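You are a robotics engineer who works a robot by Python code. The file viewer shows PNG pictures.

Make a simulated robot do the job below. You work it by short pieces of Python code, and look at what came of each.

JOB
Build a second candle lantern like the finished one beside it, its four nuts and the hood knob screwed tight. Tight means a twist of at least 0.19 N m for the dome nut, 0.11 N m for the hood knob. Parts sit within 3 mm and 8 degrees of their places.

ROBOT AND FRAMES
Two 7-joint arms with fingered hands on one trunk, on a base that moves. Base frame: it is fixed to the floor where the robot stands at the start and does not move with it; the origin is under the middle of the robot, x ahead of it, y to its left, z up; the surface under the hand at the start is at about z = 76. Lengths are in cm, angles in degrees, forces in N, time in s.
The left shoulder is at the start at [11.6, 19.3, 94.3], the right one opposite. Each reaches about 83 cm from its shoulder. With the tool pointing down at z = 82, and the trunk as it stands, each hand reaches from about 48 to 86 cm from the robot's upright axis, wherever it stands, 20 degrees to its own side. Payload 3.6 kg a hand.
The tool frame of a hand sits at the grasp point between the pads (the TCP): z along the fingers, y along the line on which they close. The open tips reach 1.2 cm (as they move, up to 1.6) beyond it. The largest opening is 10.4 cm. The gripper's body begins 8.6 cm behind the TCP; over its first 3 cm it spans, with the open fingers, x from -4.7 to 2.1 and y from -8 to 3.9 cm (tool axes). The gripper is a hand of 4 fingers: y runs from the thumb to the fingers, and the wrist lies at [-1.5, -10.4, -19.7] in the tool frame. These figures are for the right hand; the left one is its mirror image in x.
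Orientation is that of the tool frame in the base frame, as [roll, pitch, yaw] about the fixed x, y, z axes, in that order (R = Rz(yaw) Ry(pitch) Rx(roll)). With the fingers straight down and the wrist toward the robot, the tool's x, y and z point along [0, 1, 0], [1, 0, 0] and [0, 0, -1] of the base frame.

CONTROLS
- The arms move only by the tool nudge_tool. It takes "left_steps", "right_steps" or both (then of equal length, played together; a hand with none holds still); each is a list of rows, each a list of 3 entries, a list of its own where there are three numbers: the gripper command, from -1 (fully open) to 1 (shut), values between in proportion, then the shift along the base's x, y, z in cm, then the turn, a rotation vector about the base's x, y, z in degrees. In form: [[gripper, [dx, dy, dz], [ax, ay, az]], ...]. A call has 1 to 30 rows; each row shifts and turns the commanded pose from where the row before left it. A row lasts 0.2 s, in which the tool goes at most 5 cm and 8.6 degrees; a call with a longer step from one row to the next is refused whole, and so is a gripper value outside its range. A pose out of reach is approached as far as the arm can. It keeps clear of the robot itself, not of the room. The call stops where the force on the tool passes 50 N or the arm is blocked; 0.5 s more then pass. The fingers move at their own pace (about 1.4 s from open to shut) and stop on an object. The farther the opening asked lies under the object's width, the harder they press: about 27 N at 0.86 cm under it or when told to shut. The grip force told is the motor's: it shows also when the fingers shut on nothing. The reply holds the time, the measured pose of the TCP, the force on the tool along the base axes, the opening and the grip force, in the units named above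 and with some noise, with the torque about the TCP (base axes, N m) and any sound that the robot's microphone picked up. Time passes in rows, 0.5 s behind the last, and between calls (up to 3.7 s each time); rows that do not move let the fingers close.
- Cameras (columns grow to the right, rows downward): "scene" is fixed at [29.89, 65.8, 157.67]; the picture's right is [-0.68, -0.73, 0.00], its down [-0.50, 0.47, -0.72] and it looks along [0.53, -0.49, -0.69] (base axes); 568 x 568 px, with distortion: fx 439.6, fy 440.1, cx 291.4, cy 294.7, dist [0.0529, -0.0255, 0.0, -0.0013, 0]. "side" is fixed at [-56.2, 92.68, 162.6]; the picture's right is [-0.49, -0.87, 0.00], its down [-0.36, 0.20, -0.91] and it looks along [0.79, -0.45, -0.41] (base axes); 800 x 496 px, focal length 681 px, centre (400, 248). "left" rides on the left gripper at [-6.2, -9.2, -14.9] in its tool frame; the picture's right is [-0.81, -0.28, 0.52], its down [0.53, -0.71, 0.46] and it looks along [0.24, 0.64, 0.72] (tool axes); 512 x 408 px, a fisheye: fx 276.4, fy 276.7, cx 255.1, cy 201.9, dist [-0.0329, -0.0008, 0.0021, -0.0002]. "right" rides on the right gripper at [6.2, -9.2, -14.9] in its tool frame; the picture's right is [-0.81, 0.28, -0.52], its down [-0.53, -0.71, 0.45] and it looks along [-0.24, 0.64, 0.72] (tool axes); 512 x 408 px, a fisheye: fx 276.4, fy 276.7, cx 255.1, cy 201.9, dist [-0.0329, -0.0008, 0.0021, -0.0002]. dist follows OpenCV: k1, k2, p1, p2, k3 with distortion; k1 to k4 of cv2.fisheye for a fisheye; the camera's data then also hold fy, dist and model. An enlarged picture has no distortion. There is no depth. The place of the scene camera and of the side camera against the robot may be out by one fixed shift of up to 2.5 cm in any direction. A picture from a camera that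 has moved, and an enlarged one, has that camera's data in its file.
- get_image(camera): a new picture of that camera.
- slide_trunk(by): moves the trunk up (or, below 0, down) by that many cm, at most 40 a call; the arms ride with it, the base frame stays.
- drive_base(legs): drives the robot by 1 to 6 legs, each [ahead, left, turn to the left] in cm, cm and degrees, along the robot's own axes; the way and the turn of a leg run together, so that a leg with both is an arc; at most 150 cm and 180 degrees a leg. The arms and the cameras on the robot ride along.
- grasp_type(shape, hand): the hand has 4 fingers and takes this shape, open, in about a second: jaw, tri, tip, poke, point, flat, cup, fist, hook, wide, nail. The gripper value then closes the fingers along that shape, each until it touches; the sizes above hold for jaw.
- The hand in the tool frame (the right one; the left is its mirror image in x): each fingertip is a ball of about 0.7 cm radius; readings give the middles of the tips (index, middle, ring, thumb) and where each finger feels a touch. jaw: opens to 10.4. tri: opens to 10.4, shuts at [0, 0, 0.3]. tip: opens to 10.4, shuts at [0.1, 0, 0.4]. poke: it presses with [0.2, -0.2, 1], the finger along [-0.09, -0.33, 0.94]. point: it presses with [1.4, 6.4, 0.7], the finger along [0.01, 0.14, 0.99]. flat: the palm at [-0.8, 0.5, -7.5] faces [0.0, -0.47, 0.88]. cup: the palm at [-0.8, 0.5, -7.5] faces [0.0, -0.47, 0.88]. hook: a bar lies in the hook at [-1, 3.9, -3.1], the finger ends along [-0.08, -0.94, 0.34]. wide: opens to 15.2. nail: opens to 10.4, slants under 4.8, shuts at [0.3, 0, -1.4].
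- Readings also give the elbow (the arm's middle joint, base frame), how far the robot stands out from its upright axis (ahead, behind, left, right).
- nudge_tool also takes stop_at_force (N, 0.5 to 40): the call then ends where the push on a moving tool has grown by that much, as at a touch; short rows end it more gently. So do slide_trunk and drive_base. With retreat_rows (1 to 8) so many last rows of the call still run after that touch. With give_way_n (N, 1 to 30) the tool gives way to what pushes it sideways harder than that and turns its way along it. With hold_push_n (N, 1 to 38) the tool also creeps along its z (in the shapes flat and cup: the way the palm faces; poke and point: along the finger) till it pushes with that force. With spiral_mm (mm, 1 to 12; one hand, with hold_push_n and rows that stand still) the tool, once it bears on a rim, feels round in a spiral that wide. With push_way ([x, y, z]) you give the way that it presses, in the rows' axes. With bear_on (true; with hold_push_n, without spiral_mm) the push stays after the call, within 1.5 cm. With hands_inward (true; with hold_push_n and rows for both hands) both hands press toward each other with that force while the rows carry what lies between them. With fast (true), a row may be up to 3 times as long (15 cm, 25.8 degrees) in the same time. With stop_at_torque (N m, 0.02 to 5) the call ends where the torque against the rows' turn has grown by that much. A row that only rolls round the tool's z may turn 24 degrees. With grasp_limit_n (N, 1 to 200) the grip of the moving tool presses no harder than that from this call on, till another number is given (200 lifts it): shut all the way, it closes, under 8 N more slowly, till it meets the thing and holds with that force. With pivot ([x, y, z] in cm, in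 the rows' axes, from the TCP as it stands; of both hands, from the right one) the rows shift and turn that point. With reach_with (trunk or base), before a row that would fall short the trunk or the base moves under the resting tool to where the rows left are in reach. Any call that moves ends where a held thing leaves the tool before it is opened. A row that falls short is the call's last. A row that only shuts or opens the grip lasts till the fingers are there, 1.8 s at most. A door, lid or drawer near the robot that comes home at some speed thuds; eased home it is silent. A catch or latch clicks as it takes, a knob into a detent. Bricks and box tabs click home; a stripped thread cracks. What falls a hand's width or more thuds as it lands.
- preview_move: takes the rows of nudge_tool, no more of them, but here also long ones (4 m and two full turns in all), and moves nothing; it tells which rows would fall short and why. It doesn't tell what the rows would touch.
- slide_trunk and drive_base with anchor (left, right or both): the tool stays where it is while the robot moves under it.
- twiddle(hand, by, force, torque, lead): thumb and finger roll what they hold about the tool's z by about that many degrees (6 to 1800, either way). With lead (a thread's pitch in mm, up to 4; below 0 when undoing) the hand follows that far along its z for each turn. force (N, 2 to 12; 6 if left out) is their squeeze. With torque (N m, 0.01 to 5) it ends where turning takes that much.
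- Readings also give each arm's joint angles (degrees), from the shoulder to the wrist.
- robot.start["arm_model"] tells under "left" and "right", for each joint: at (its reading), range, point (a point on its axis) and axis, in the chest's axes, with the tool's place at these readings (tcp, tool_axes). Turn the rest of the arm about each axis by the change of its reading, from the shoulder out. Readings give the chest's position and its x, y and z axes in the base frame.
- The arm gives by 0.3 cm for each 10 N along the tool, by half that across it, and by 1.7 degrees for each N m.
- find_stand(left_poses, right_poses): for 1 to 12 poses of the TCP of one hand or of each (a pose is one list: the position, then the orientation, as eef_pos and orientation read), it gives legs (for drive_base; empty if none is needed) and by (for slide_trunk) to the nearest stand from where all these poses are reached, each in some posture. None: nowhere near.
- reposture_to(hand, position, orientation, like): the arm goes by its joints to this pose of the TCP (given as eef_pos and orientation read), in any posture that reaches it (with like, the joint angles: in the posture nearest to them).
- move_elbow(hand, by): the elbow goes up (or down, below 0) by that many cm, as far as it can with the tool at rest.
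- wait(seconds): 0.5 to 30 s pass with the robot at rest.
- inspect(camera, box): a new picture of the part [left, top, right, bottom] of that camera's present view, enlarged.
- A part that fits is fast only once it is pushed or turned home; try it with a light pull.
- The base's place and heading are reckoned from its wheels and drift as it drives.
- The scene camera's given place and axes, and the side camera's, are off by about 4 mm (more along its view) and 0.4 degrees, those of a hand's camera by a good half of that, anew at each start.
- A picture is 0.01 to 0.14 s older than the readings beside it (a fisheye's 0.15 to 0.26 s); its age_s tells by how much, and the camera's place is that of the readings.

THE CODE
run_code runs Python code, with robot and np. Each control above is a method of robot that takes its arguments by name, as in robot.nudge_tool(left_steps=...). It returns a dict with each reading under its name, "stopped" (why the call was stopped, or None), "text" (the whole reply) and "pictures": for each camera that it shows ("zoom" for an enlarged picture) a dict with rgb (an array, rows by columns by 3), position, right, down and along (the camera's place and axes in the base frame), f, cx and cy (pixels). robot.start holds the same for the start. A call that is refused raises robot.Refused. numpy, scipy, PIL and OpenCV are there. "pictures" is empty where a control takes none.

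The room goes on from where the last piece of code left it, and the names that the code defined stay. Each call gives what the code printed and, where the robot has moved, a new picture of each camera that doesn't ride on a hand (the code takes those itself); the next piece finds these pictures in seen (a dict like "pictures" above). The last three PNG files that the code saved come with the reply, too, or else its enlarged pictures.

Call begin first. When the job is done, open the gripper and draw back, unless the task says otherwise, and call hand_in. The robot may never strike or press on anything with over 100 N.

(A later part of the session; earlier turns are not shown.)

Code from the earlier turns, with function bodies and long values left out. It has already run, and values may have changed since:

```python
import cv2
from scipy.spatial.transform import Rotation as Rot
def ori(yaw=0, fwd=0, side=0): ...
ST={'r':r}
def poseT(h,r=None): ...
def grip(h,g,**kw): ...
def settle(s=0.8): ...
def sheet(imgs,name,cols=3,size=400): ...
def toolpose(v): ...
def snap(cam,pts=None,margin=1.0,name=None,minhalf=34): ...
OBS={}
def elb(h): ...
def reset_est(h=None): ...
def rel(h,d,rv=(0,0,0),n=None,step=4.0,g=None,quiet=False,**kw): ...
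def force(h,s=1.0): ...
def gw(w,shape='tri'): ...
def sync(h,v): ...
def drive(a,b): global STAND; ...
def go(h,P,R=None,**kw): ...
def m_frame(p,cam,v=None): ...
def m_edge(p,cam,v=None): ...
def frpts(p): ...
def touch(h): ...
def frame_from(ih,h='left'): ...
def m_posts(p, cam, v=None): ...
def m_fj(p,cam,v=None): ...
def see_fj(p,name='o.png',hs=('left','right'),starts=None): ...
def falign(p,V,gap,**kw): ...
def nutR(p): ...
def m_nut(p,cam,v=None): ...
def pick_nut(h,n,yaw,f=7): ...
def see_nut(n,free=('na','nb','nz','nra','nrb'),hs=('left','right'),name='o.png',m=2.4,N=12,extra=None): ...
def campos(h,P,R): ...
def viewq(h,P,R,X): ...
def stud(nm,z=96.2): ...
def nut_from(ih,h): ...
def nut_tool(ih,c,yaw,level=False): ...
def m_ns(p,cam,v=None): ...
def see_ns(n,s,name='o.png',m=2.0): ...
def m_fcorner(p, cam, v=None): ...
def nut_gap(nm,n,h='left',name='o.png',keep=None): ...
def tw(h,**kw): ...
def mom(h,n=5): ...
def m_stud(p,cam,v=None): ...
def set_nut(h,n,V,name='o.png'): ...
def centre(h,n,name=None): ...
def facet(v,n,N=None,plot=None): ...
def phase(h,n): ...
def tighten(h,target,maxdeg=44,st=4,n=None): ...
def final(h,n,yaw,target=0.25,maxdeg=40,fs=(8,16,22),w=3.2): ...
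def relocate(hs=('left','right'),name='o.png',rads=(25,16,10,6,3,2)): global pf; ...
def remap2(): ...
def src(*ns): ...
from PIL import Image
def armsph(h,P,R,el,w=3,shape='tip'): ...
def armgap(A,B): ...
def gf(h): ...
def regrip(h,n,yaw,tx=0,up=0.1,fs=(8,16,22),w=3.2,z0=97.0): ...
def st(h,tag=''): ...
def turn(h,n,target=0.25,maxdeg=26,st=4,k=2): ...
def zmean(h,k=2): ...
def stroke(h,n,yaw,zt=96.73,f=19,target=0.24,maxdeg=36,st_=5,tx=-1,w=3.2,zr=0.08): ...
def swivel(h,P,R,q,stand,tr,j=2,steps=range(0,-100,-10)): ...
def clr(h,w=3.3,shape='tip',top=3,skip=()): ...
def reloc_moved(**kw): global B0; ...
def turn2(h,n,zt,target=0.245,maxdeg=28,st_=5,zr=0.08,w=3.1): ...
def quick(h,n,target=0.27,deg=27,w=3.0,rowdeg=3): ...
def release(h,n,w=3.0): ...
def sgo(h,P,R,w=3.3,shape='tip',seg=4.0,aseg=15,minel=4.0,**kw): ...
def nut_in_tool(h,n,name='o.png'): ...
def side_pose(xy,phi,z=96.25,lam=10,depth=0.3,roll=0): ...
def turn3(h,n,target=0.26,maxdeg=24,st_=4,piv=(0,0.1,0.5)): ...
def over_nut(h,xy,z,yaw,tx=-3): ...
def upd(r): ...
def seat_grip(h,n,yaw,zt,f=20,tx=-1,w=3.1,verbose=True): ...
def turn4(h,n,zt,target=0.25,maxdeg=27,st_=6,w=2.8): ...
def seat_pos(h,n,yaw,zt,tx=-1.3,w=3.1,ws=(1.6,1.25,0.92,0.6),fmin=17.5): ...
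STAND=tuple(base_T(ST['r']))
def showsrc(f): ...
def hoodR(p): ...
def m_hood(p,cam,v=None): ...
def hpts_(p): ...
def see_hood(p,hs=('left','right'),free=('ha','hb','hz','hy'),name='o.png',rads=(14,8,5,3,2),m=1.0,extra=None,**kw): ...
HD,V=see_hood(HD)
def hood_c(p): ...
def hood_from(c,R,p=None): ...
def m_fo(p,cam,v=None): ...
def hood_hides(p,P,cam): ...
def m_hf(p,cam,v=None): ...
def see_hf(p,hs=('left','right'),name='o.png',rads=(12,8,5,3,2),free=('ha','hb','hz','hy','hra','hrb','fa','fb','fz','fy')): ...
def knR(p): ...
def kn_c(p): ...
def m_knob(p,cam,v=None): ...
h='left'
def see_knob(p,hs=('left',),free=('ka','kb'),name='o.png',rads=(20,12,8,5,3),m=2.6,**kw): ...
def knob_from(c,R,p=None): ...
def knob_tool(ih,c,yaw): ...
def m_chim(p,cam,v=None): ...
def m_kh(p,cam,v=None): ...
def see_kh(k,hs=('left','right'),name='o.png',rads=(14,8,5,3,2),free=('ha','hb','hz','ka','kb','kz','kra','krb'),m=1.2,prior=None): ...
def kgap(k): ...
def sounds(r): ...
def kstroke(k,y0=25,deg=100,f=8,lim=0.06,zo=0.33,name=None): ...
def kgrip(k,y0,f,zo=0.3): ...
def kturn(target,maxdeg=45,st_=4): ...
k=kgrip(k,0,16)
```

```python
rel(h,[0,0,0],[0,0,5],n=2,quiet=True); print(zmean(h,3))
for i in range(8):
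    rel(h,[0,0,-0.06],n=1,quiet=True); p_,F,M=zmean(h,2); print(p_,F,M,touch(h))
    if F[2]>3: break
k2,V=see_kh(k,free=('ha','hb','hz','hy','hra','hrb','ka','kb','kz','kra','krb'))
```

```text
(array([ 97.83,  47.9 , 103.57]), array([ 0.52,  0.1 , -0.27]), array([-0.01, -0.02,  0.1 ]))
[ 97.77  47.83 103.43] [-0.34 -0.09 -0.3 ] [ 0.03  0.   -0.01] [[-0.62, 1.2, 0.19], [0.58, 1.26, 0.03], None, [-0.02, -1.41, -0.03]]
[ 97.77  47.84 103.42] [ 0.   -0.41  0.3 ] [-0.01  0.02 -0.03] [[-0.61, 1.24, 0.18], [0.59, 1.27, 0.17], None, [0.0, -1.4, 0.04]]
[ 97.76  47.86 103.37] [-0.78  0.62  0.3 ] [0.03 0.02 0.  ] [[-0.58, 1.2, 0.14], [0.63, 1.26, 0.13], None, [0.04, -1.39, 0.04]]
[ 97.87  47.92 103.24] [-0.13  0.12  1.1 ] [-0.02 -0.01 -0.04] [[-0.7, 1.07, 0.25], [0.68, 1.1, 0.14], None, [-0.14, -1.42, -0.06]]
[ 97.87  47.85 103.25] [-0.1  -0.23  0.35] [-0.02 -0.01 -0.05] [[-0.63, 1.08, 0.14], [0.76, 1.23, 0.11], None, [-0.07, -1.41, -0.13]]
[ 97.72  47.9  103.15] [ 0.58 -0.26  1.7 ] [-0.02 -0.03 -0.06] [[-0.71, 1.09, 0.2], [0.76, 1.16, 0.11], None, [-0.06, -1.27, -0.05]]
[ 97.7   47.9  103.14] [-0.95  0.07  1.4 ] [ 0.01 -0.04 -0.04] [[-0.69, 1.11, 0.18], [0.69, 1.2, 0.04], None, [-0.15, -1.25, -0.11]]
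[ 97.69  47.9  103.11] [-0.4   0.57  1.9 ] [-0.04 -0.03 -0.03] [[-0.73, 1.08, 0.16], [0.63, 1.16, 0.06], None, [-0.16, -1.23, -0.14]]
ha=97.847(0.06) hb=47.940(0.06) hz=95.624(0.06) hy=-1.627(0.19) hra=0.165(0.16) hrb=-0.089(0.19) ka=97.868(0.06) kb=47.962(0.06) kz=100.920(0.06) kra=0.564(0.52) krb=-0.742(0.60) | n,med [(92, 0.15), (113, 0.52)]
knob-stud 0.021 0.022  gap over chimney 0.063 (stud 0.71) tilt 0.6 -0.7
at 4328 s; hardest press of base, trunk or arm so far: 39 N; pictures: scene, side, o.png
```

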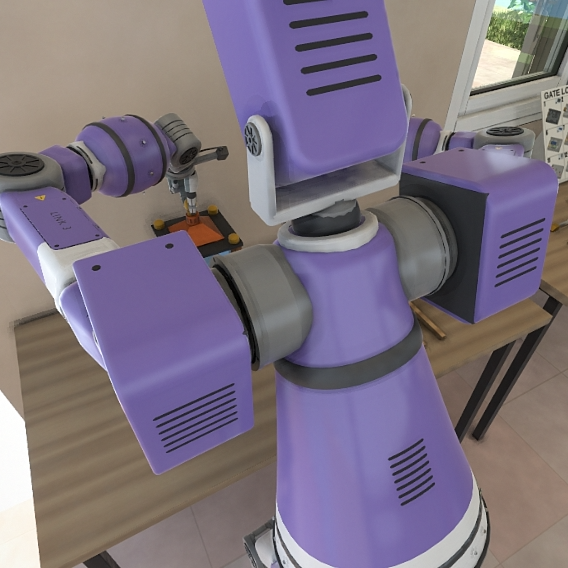

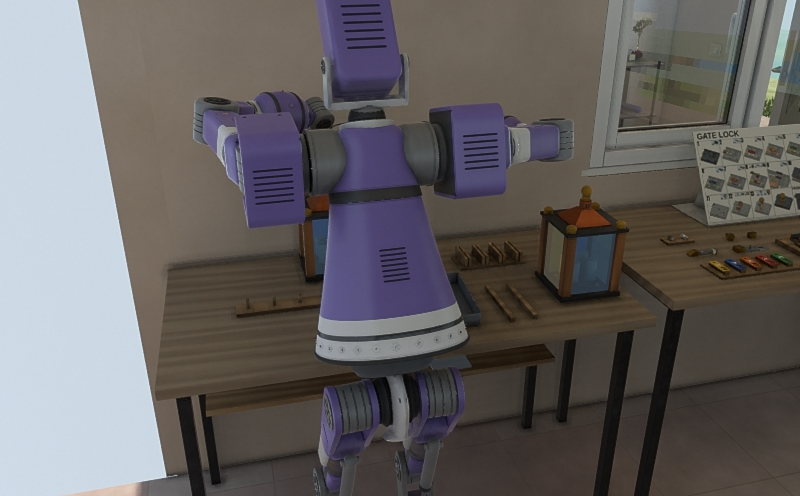

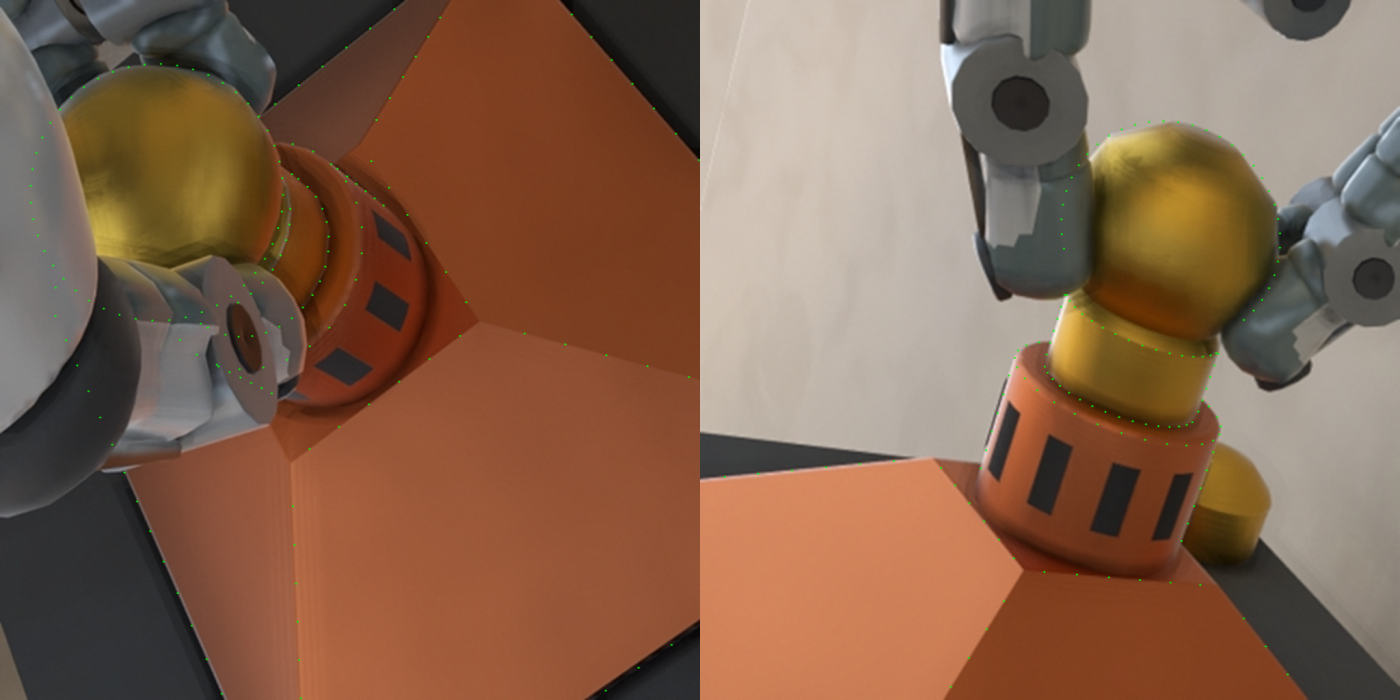

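```python
k.update({x:k2[x] for x in('ha','hb','hz','hy','kz')})
k=kgrip(k,-10,17,zo=0.42)
kturn(0.165,maxdeg=36)
k2,V=see_kh(k,free=('ha','hb','hz','hy','hra','hrb','ka','kb','kz','kra','krb'))
```

```text
ha=97.801(0.06) hb=47.938(0.06) hz=95.632(0.06) hy=-1.679(0.18) ka=97.833(0.06) kb=47.973(0.06) kz=100.920(0.06) kra=0.363(0.45) krb=-0.327(0.45) | n,med [(117, 0.37), (121, 0.59)]
knob-stud 0.032 0.035  gap over chimney 0.055 (stud 0.71) tilt 0.4 -0.3
free (array([ 97.72,  47.86, 103.71]), array([0.41, 0.14, 0.6 ]), array([-0.  ,  0.02, -0.01]))
 grip (array([ 97.83,  47.96, 103.7 ]), array([-0.04, -0.25, -0.17]), array([-0.02,  0.01, -0.01])) 17.4 [[-0.7, 1.27, 0.21], [0.6, 1.46, 0.21], None, [-0.18, -1.36, 0.21]] [[-0.92, 1.68, 0.42], [0.94, 1.76, 0.4], [2.63, -0.4, -6.56], [0.03, -1.82, 0.24]]
4 Mz 0.067 [0.03 0.01] F [-0.3  0.2  0.3] [ 97.84  48.01 103.71] g 17.5 [0.24, 0.25, 0.13] th [-0.1, -1.84, 0.28]  []
8 Mz 0.100 [0.02 0.  ] F [-0.4  0.6  0. ] [ 97.81  48.01 103.69] g 17.4 [0.12, 0.2, 0.12] th [-0.22, -1.85, 0.17]  []
12 Mz 0.187 [0.01 0.01] F [-1.3 -0.4 -0.5] [ 97.82  48.   103.69] g 16.5 [0.17, 0.17, 0.14] th [-0.14, -1.82, 0.29]  []
ha=97.762(0.06) hb=47.934(0.06) hz=95.718(0.06) hy=-2.549(0.20) hra=-0.172(0.17) hrb=0.560(0.20) ka=97.849(0.06) kb=47.981(0.06) kz=101.004(0.06) kra=0.371(0.49) krb=0.430(0.55) | n,med [(83, 0.28), (111, 0.5)]
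knob-stud 0.088 0.047  gap over chimney 0.054 (stud 0.71) tilt 0.4 0.4
at 4344 s; hardest press of base, trunk or arm so far: 39 N; pictures: scene, side, o.png
```

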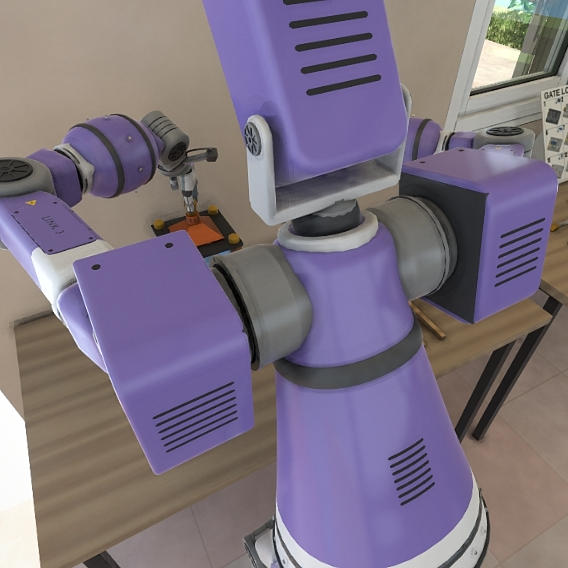

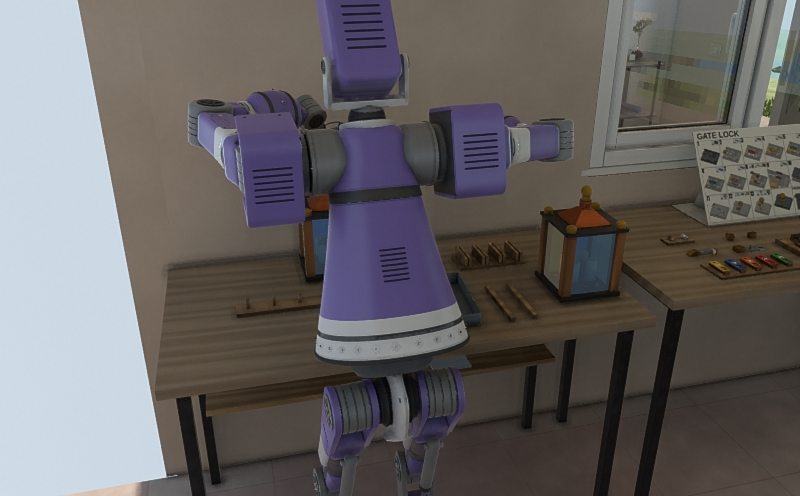

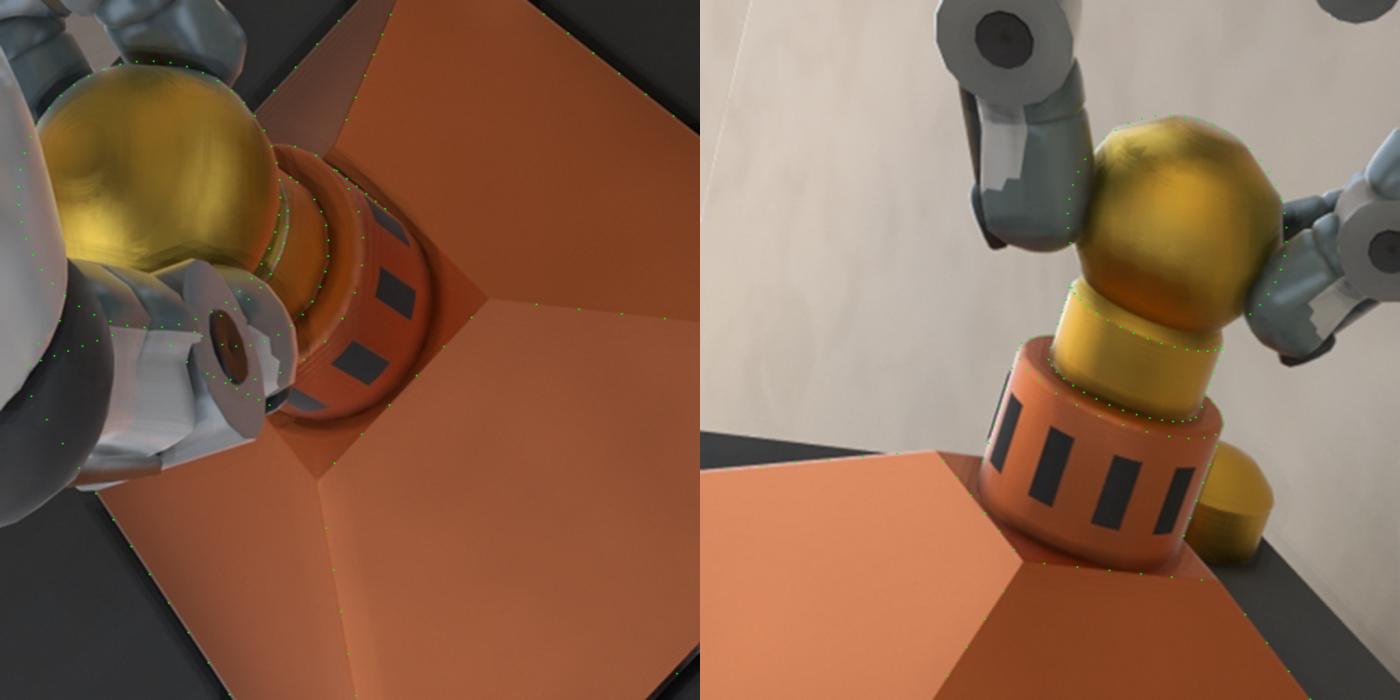

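```python
print(force(h,2.0),sounds(ST['r']))
rel(h,[0,0,-0.08],[0,0,4],n=3,quiet=True); print(zmean(h,3))
r=grip(h,gw(4.2)); print(sounds(r)); settle(0.6); st(h,'open')
rel(h,[0,0,5],n=5,quiet=True); settle(0.5); reset_est()
go(h,np.array([92,64,109.]),ori(-35,5,-8),step=2); go(h,np.array([90,69,105.]),ori(-45,10,-15),step=2); settle(0.6)
OBS['knob']=(hood_c(HD)+[0,0,7.3],np.array([1.5,1.5,2.0]),np.eye(3))
p,V=see_hf(dict(HD,kz=4.0) if False else HD)
k2,V2=see_kh(dict(k,kra=0,krb=0),free=('ha','hb','hz','hy','hra','hrb','ka','kb','kz','kra','krb'),name='o2.png')
```

```text
(array([-0.16, -0.97,  0.  ]), array([0.  , 0.  , 0.18])) []
(array([ 97.67,  47.9 , 103.62]), array([-0.22, -1.02,  0.33]), array([-0.02, -0.01,  0.09]))
[]
open g 0.0 w 4.46 [-0.1 -0.3  0.8] [-0.02 -0.    0.02] None [ 97.75  48.   103.5 ] [[-0.84, 2.9, 0.34], [0.87, 2.88, 0.4], [0.05, -3.08, 0.31]]
ha=97.921(0.06) hb=47.898(0.07) hz=95.596(0.07) hy=-2.298(0.27) hra=-0.722(0.33) hrb=0.990(0.25) fa=97.850(0.06) fb=47.973(0.06) fz=95.189(0.07) fy=-1.561(0.14) | n,med [(185, 0.3), (175, 0.28)]
hood-frame 0.07 -0.08 dz 0.41 yaw -0.74 tilt -0.72 0.99
ha=97.896(0.07) hb=48.014(0.07) hz=95.514(0.07) hy=-1.450(0.28) hra=0.087(0.24) hrb=0.007(0.23) ka=97.892(0.07) kb=47.987(0.07) kz=100.813(0.06) kra=-0.218(0.54) krb=-0.120(0.47) | n,med [(114, 0.6), (122, 0.58)]
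knob-stud -0.003 -0.028  gap over chimney 0.067 (stud 0.71) tilt -0.2 -0.1
at 4358 s; hardest press of base, trunk or arm so far: 39 N; pictures: scene, side, o.png, o2.png
```

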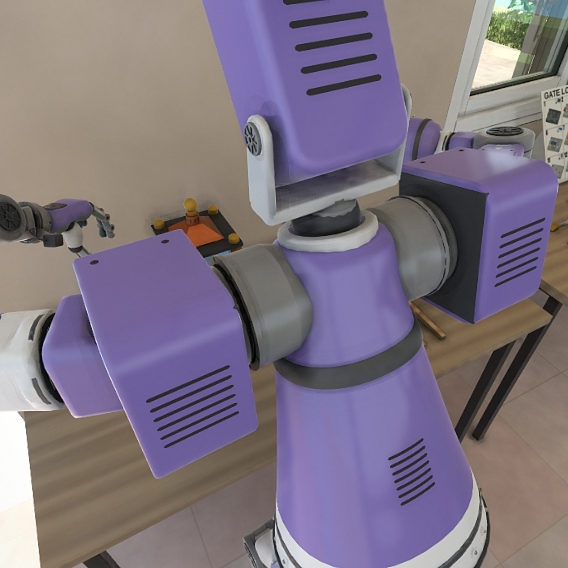

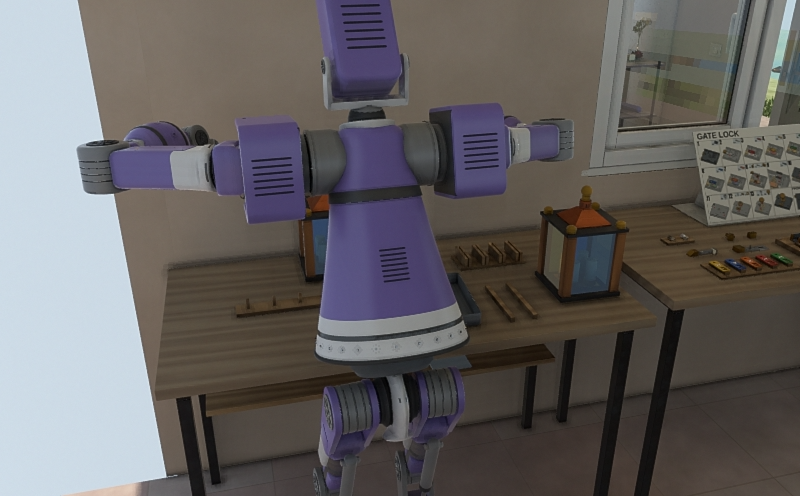

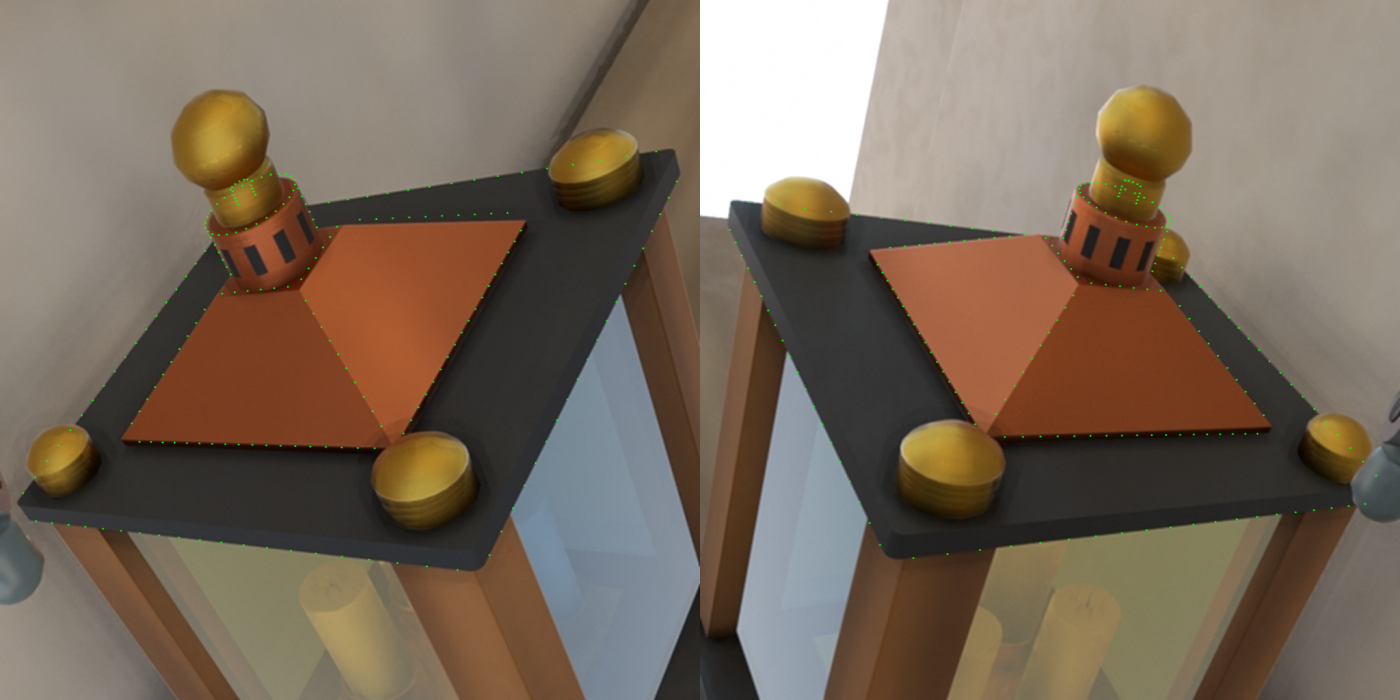

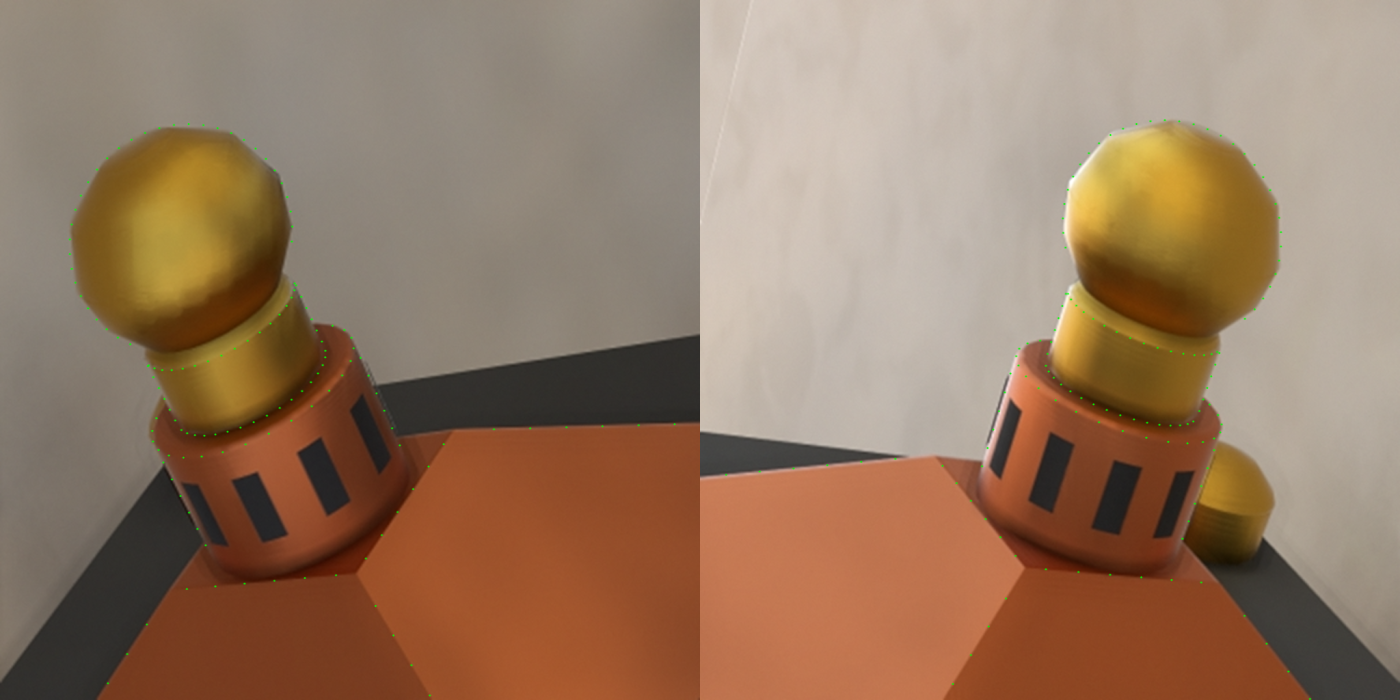

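```python
HD.update({x:k2[x] for x in('ha','hb','hz','hy')},hra=0,hrb=0,stud=0)
p,V=see_hf(HD,rads=(5,3,2,2),name='o2.png')
go('left',np.array([91,72,92.]),ori(-50,10,-25),step=2)
sgo('right',np.array([92,25,93.]),ori(45,5,20),4.2,'tri'); settle(0.6)
c=np.array([p['fa'],p['fb'],0]); pts=[c+[x,y,z] for x in(-8.5,8.5) for y in(-8.5,8.5) for z in(76,96)]
VF_=[snap(x,pts,0.5) for x in('left','right')]
sheet([v['rgb'] for v in VF_],'o.png',2,750)
```

```text
ha=97.934(0.06) hb=47.965(0.07) hz=95.555(0.07) hy=-1.890(0.27) hra=0.206(0.32) hrb=0.576(0.25) fa=97.837(0.06) fb=47.961(0.06) fz=95.200(0.07) fy=-1.562(0.14) | n,med [(188, 0.48), (173, 0.35)]
hood-frame 0.10 0.00 dz 0.36 yaw -0.33 tilt 0.21 0.58
right [92.13 25.01 92.99] [ 85  61 -85  80 136 -34 -57] [ 57.56   4.02 117.81] [(11.0, 'top', 25), (11.2, 'wall', 30), (11.7, 'rodFR', 25)]
at 4362 s; hardest press of base, trunk or arm so far: 39 N; pictures: scene, side, o2.png, o.png
```

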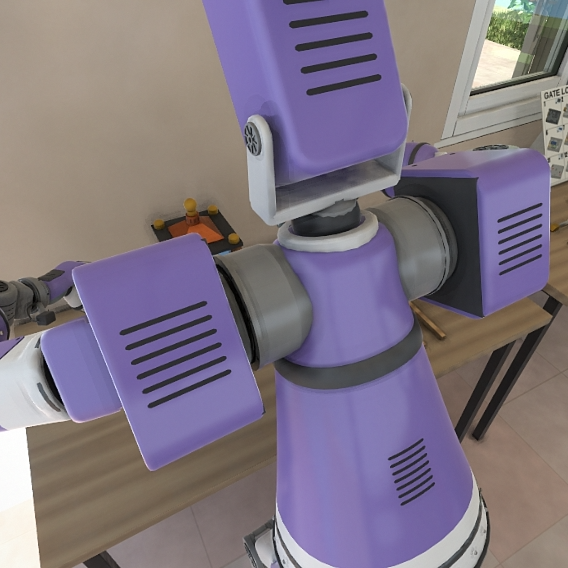

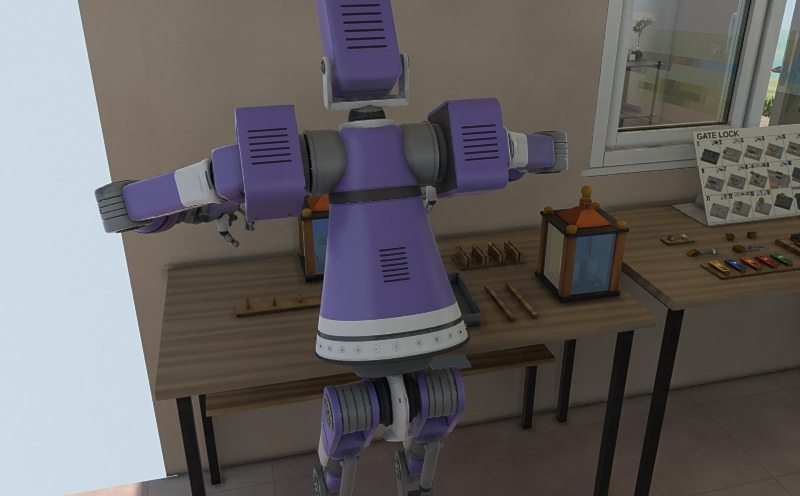

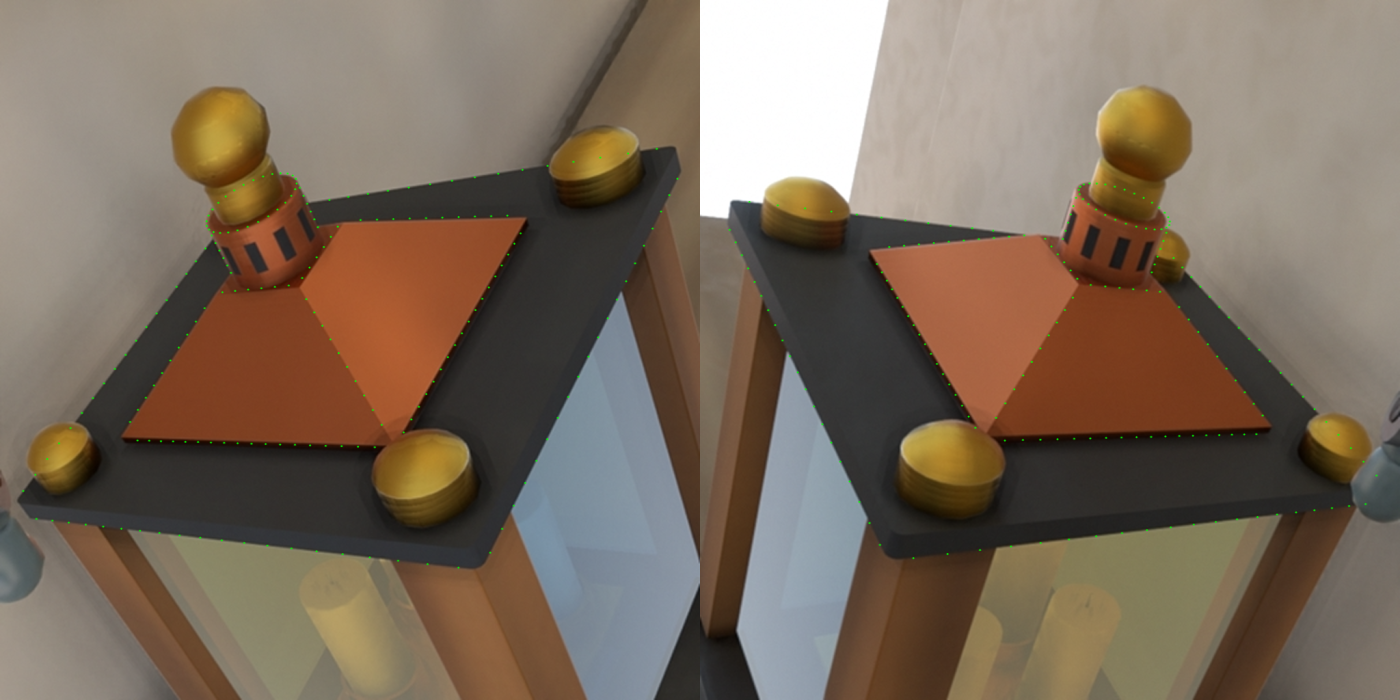

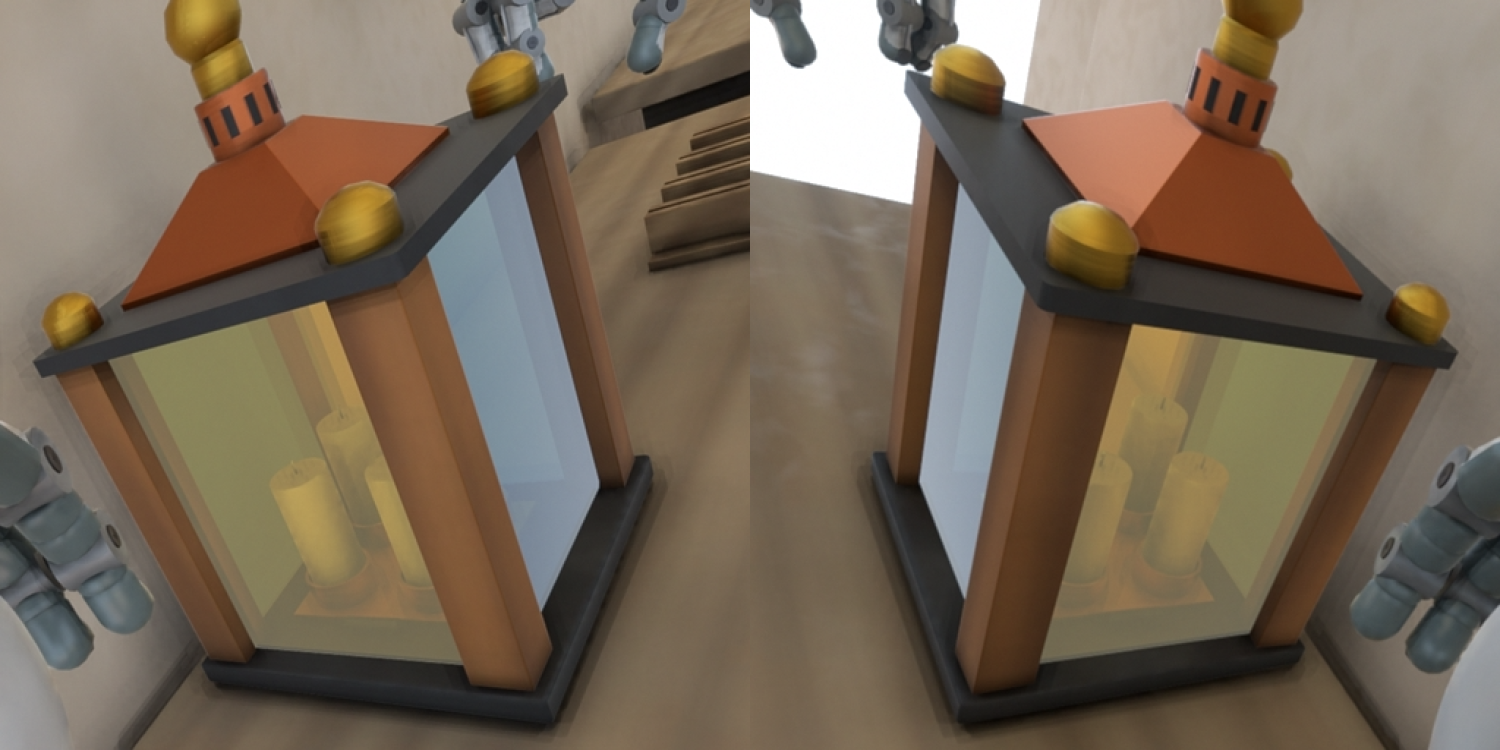

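```python
go('left',np.array([88,72,108.]),ori(-35,5,-8),step=3)
sgo('right',np.array([88,26,108.]),ori(30,0,8),4.2,'tri')
grip('left',-1); grip('right',-1)
drive(2,45); print(STAND,poseT('left')[0],poseT('right')[0],elb('right'))
mc=np.array([68,-13.5,0]); pts=[mc+[x,y,z] for x in(-8.5,8.5) for y in(-8.5,8.5) for z in(76,105)]
ptn=[c+[x,y,z] for x in(-8.5,8.5) for y in(-8.5,8.5) for z in(76,105)]
ims=[]
for cam,q in(('left',pts),('left',ptn),('right',ptn),('scene',ptn)):
    try: ims.append(snap(cam,q,1)['rgb'])
    except Exception as e: print(cam,e)
sheet(ims,'o.png',2,650)
```

```text
right [ 87.9   25.93 108.15] [ 119   69 -100  107   94  -47    9] [ 54.73   1.68 127.22] [(14.5, 'wall', 30), (15.4, 'rodFR', 24), (16.4, 'top', 24)]
drive None [ 1.68 45.26 -0.5 ]
(np.float64(1.6613382905299587), np.float64(45.25752484487435), -0.5) [ 52.28  67.79 108.12] [ 52.15  21.82 107.98] [ 19.02  -2.57 127.28]
at 4378 s; hardest press of base, trunk or arm so far: 39 N; pictures: scene, side, o.png
```

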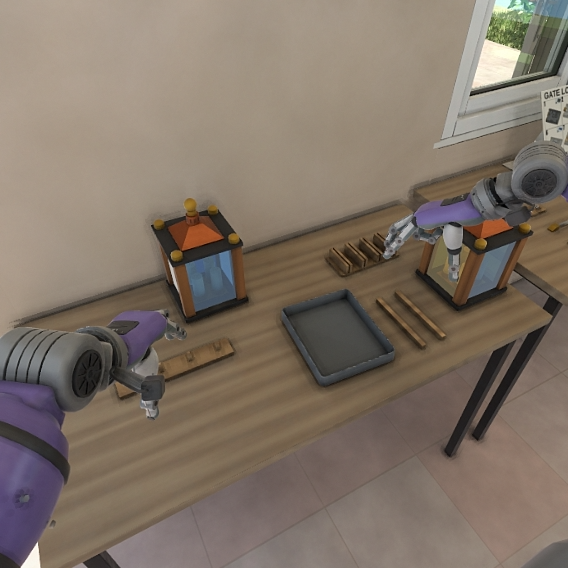

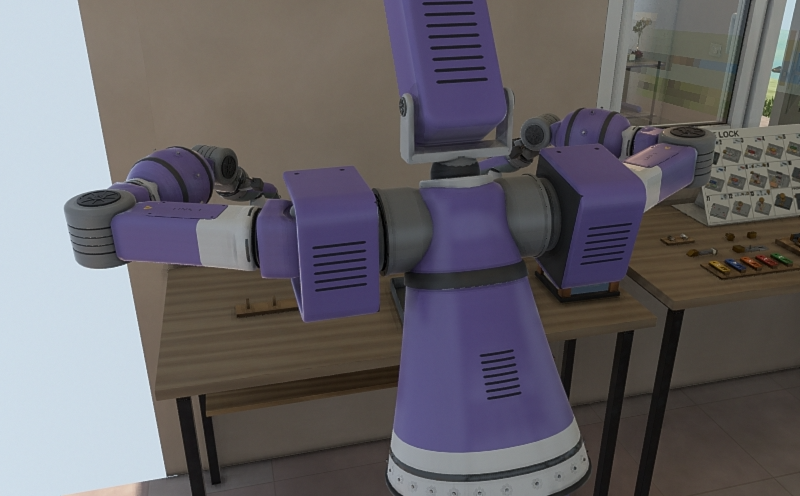

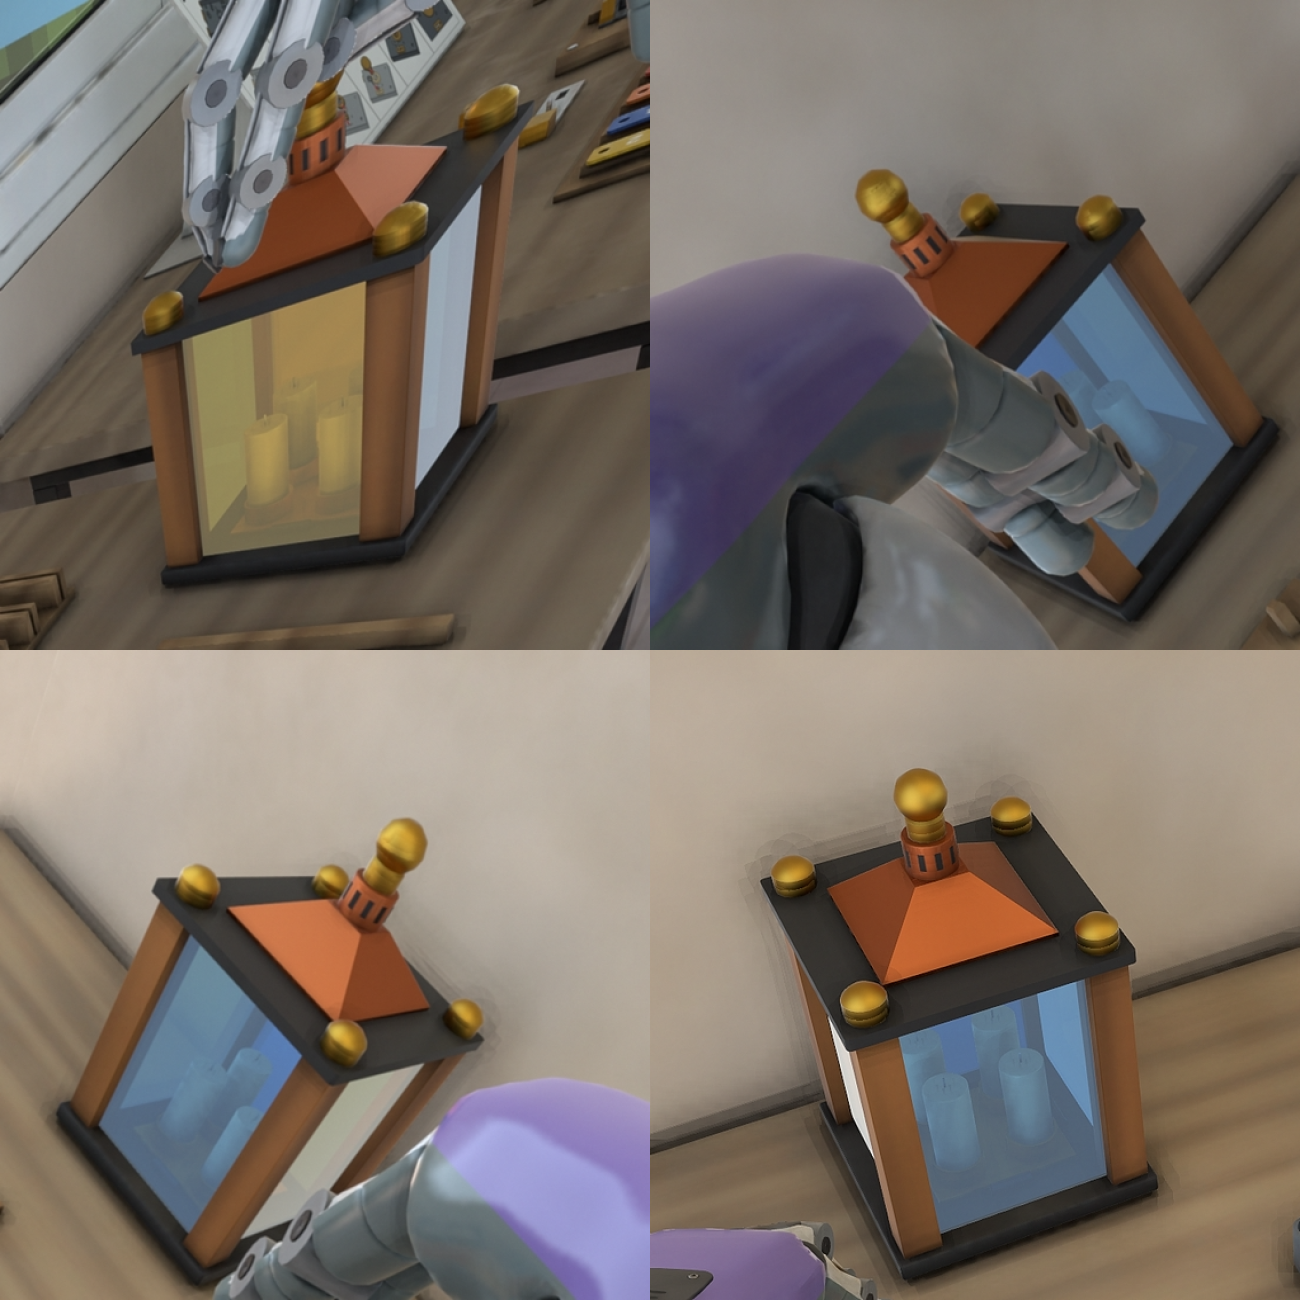

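```python
a=robot.start['pictures']['scene']['rgb']; b=robot.get_image(camera='scene')['pictures']['scene']['rgb']
cr=lambda x:cv2.resize(x[150:470,80:568],None,fx=2,fy=2,interpolation=cv2.INTER_CUBIC)
Image.fromarray(np.vstack([cr(a),cr(b)])).save('o.png')
st('left','l'); st('right','r')
```

```text
l g 0.1 w 9.77 [ 0.1 -0.1 -0. ] [0.02 0.02 0.  ] None [ 52.28  67.79 108.12] [[-0.87, 5.87, 0.39], [0.84, 5.96, 0.41], [-0.05, -5.97, 0.08]]
r g 0.1 w 10.38 [-0.2  0.5 -0.6] [-0.02  0.01  0.02] None [ 52.15  21.82 107.98] [[0.94, 5.78, 0.3], [-0.75, 5.87, 0.37], [0.0, -5.96, 0.17]]
at 4382 s; hardest press of base, trunk or arm so far: 39 N; pictures: scene, side, o.png
```

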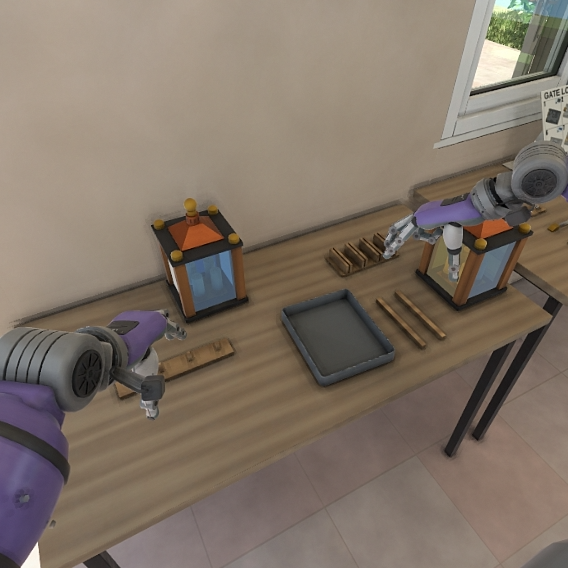

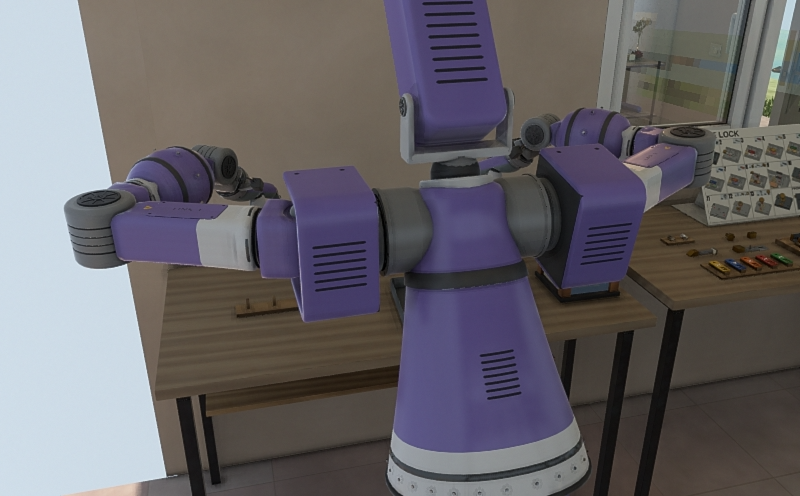

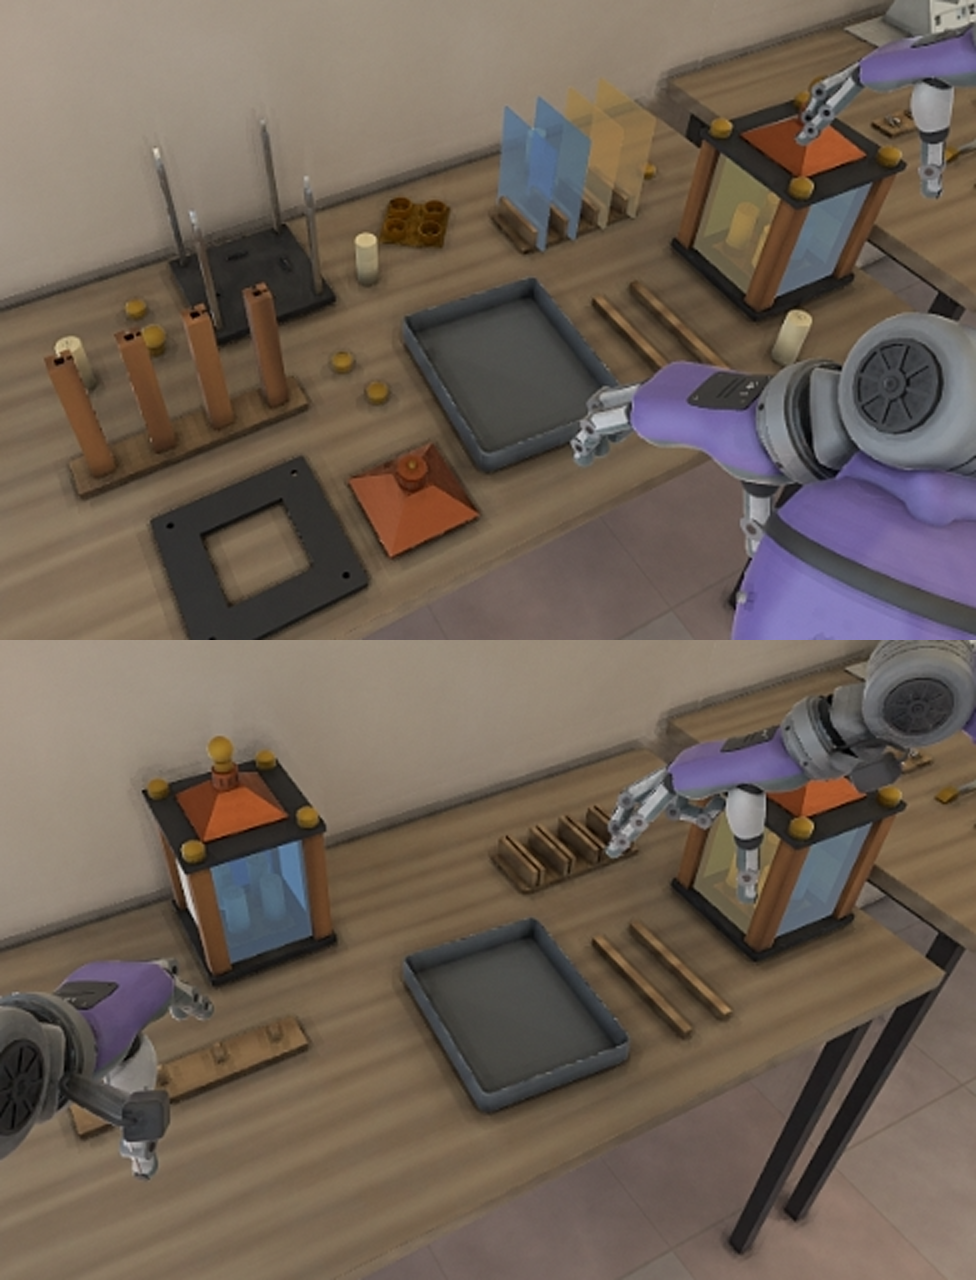

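Request:
hand_in()

```text
Handed in.
```

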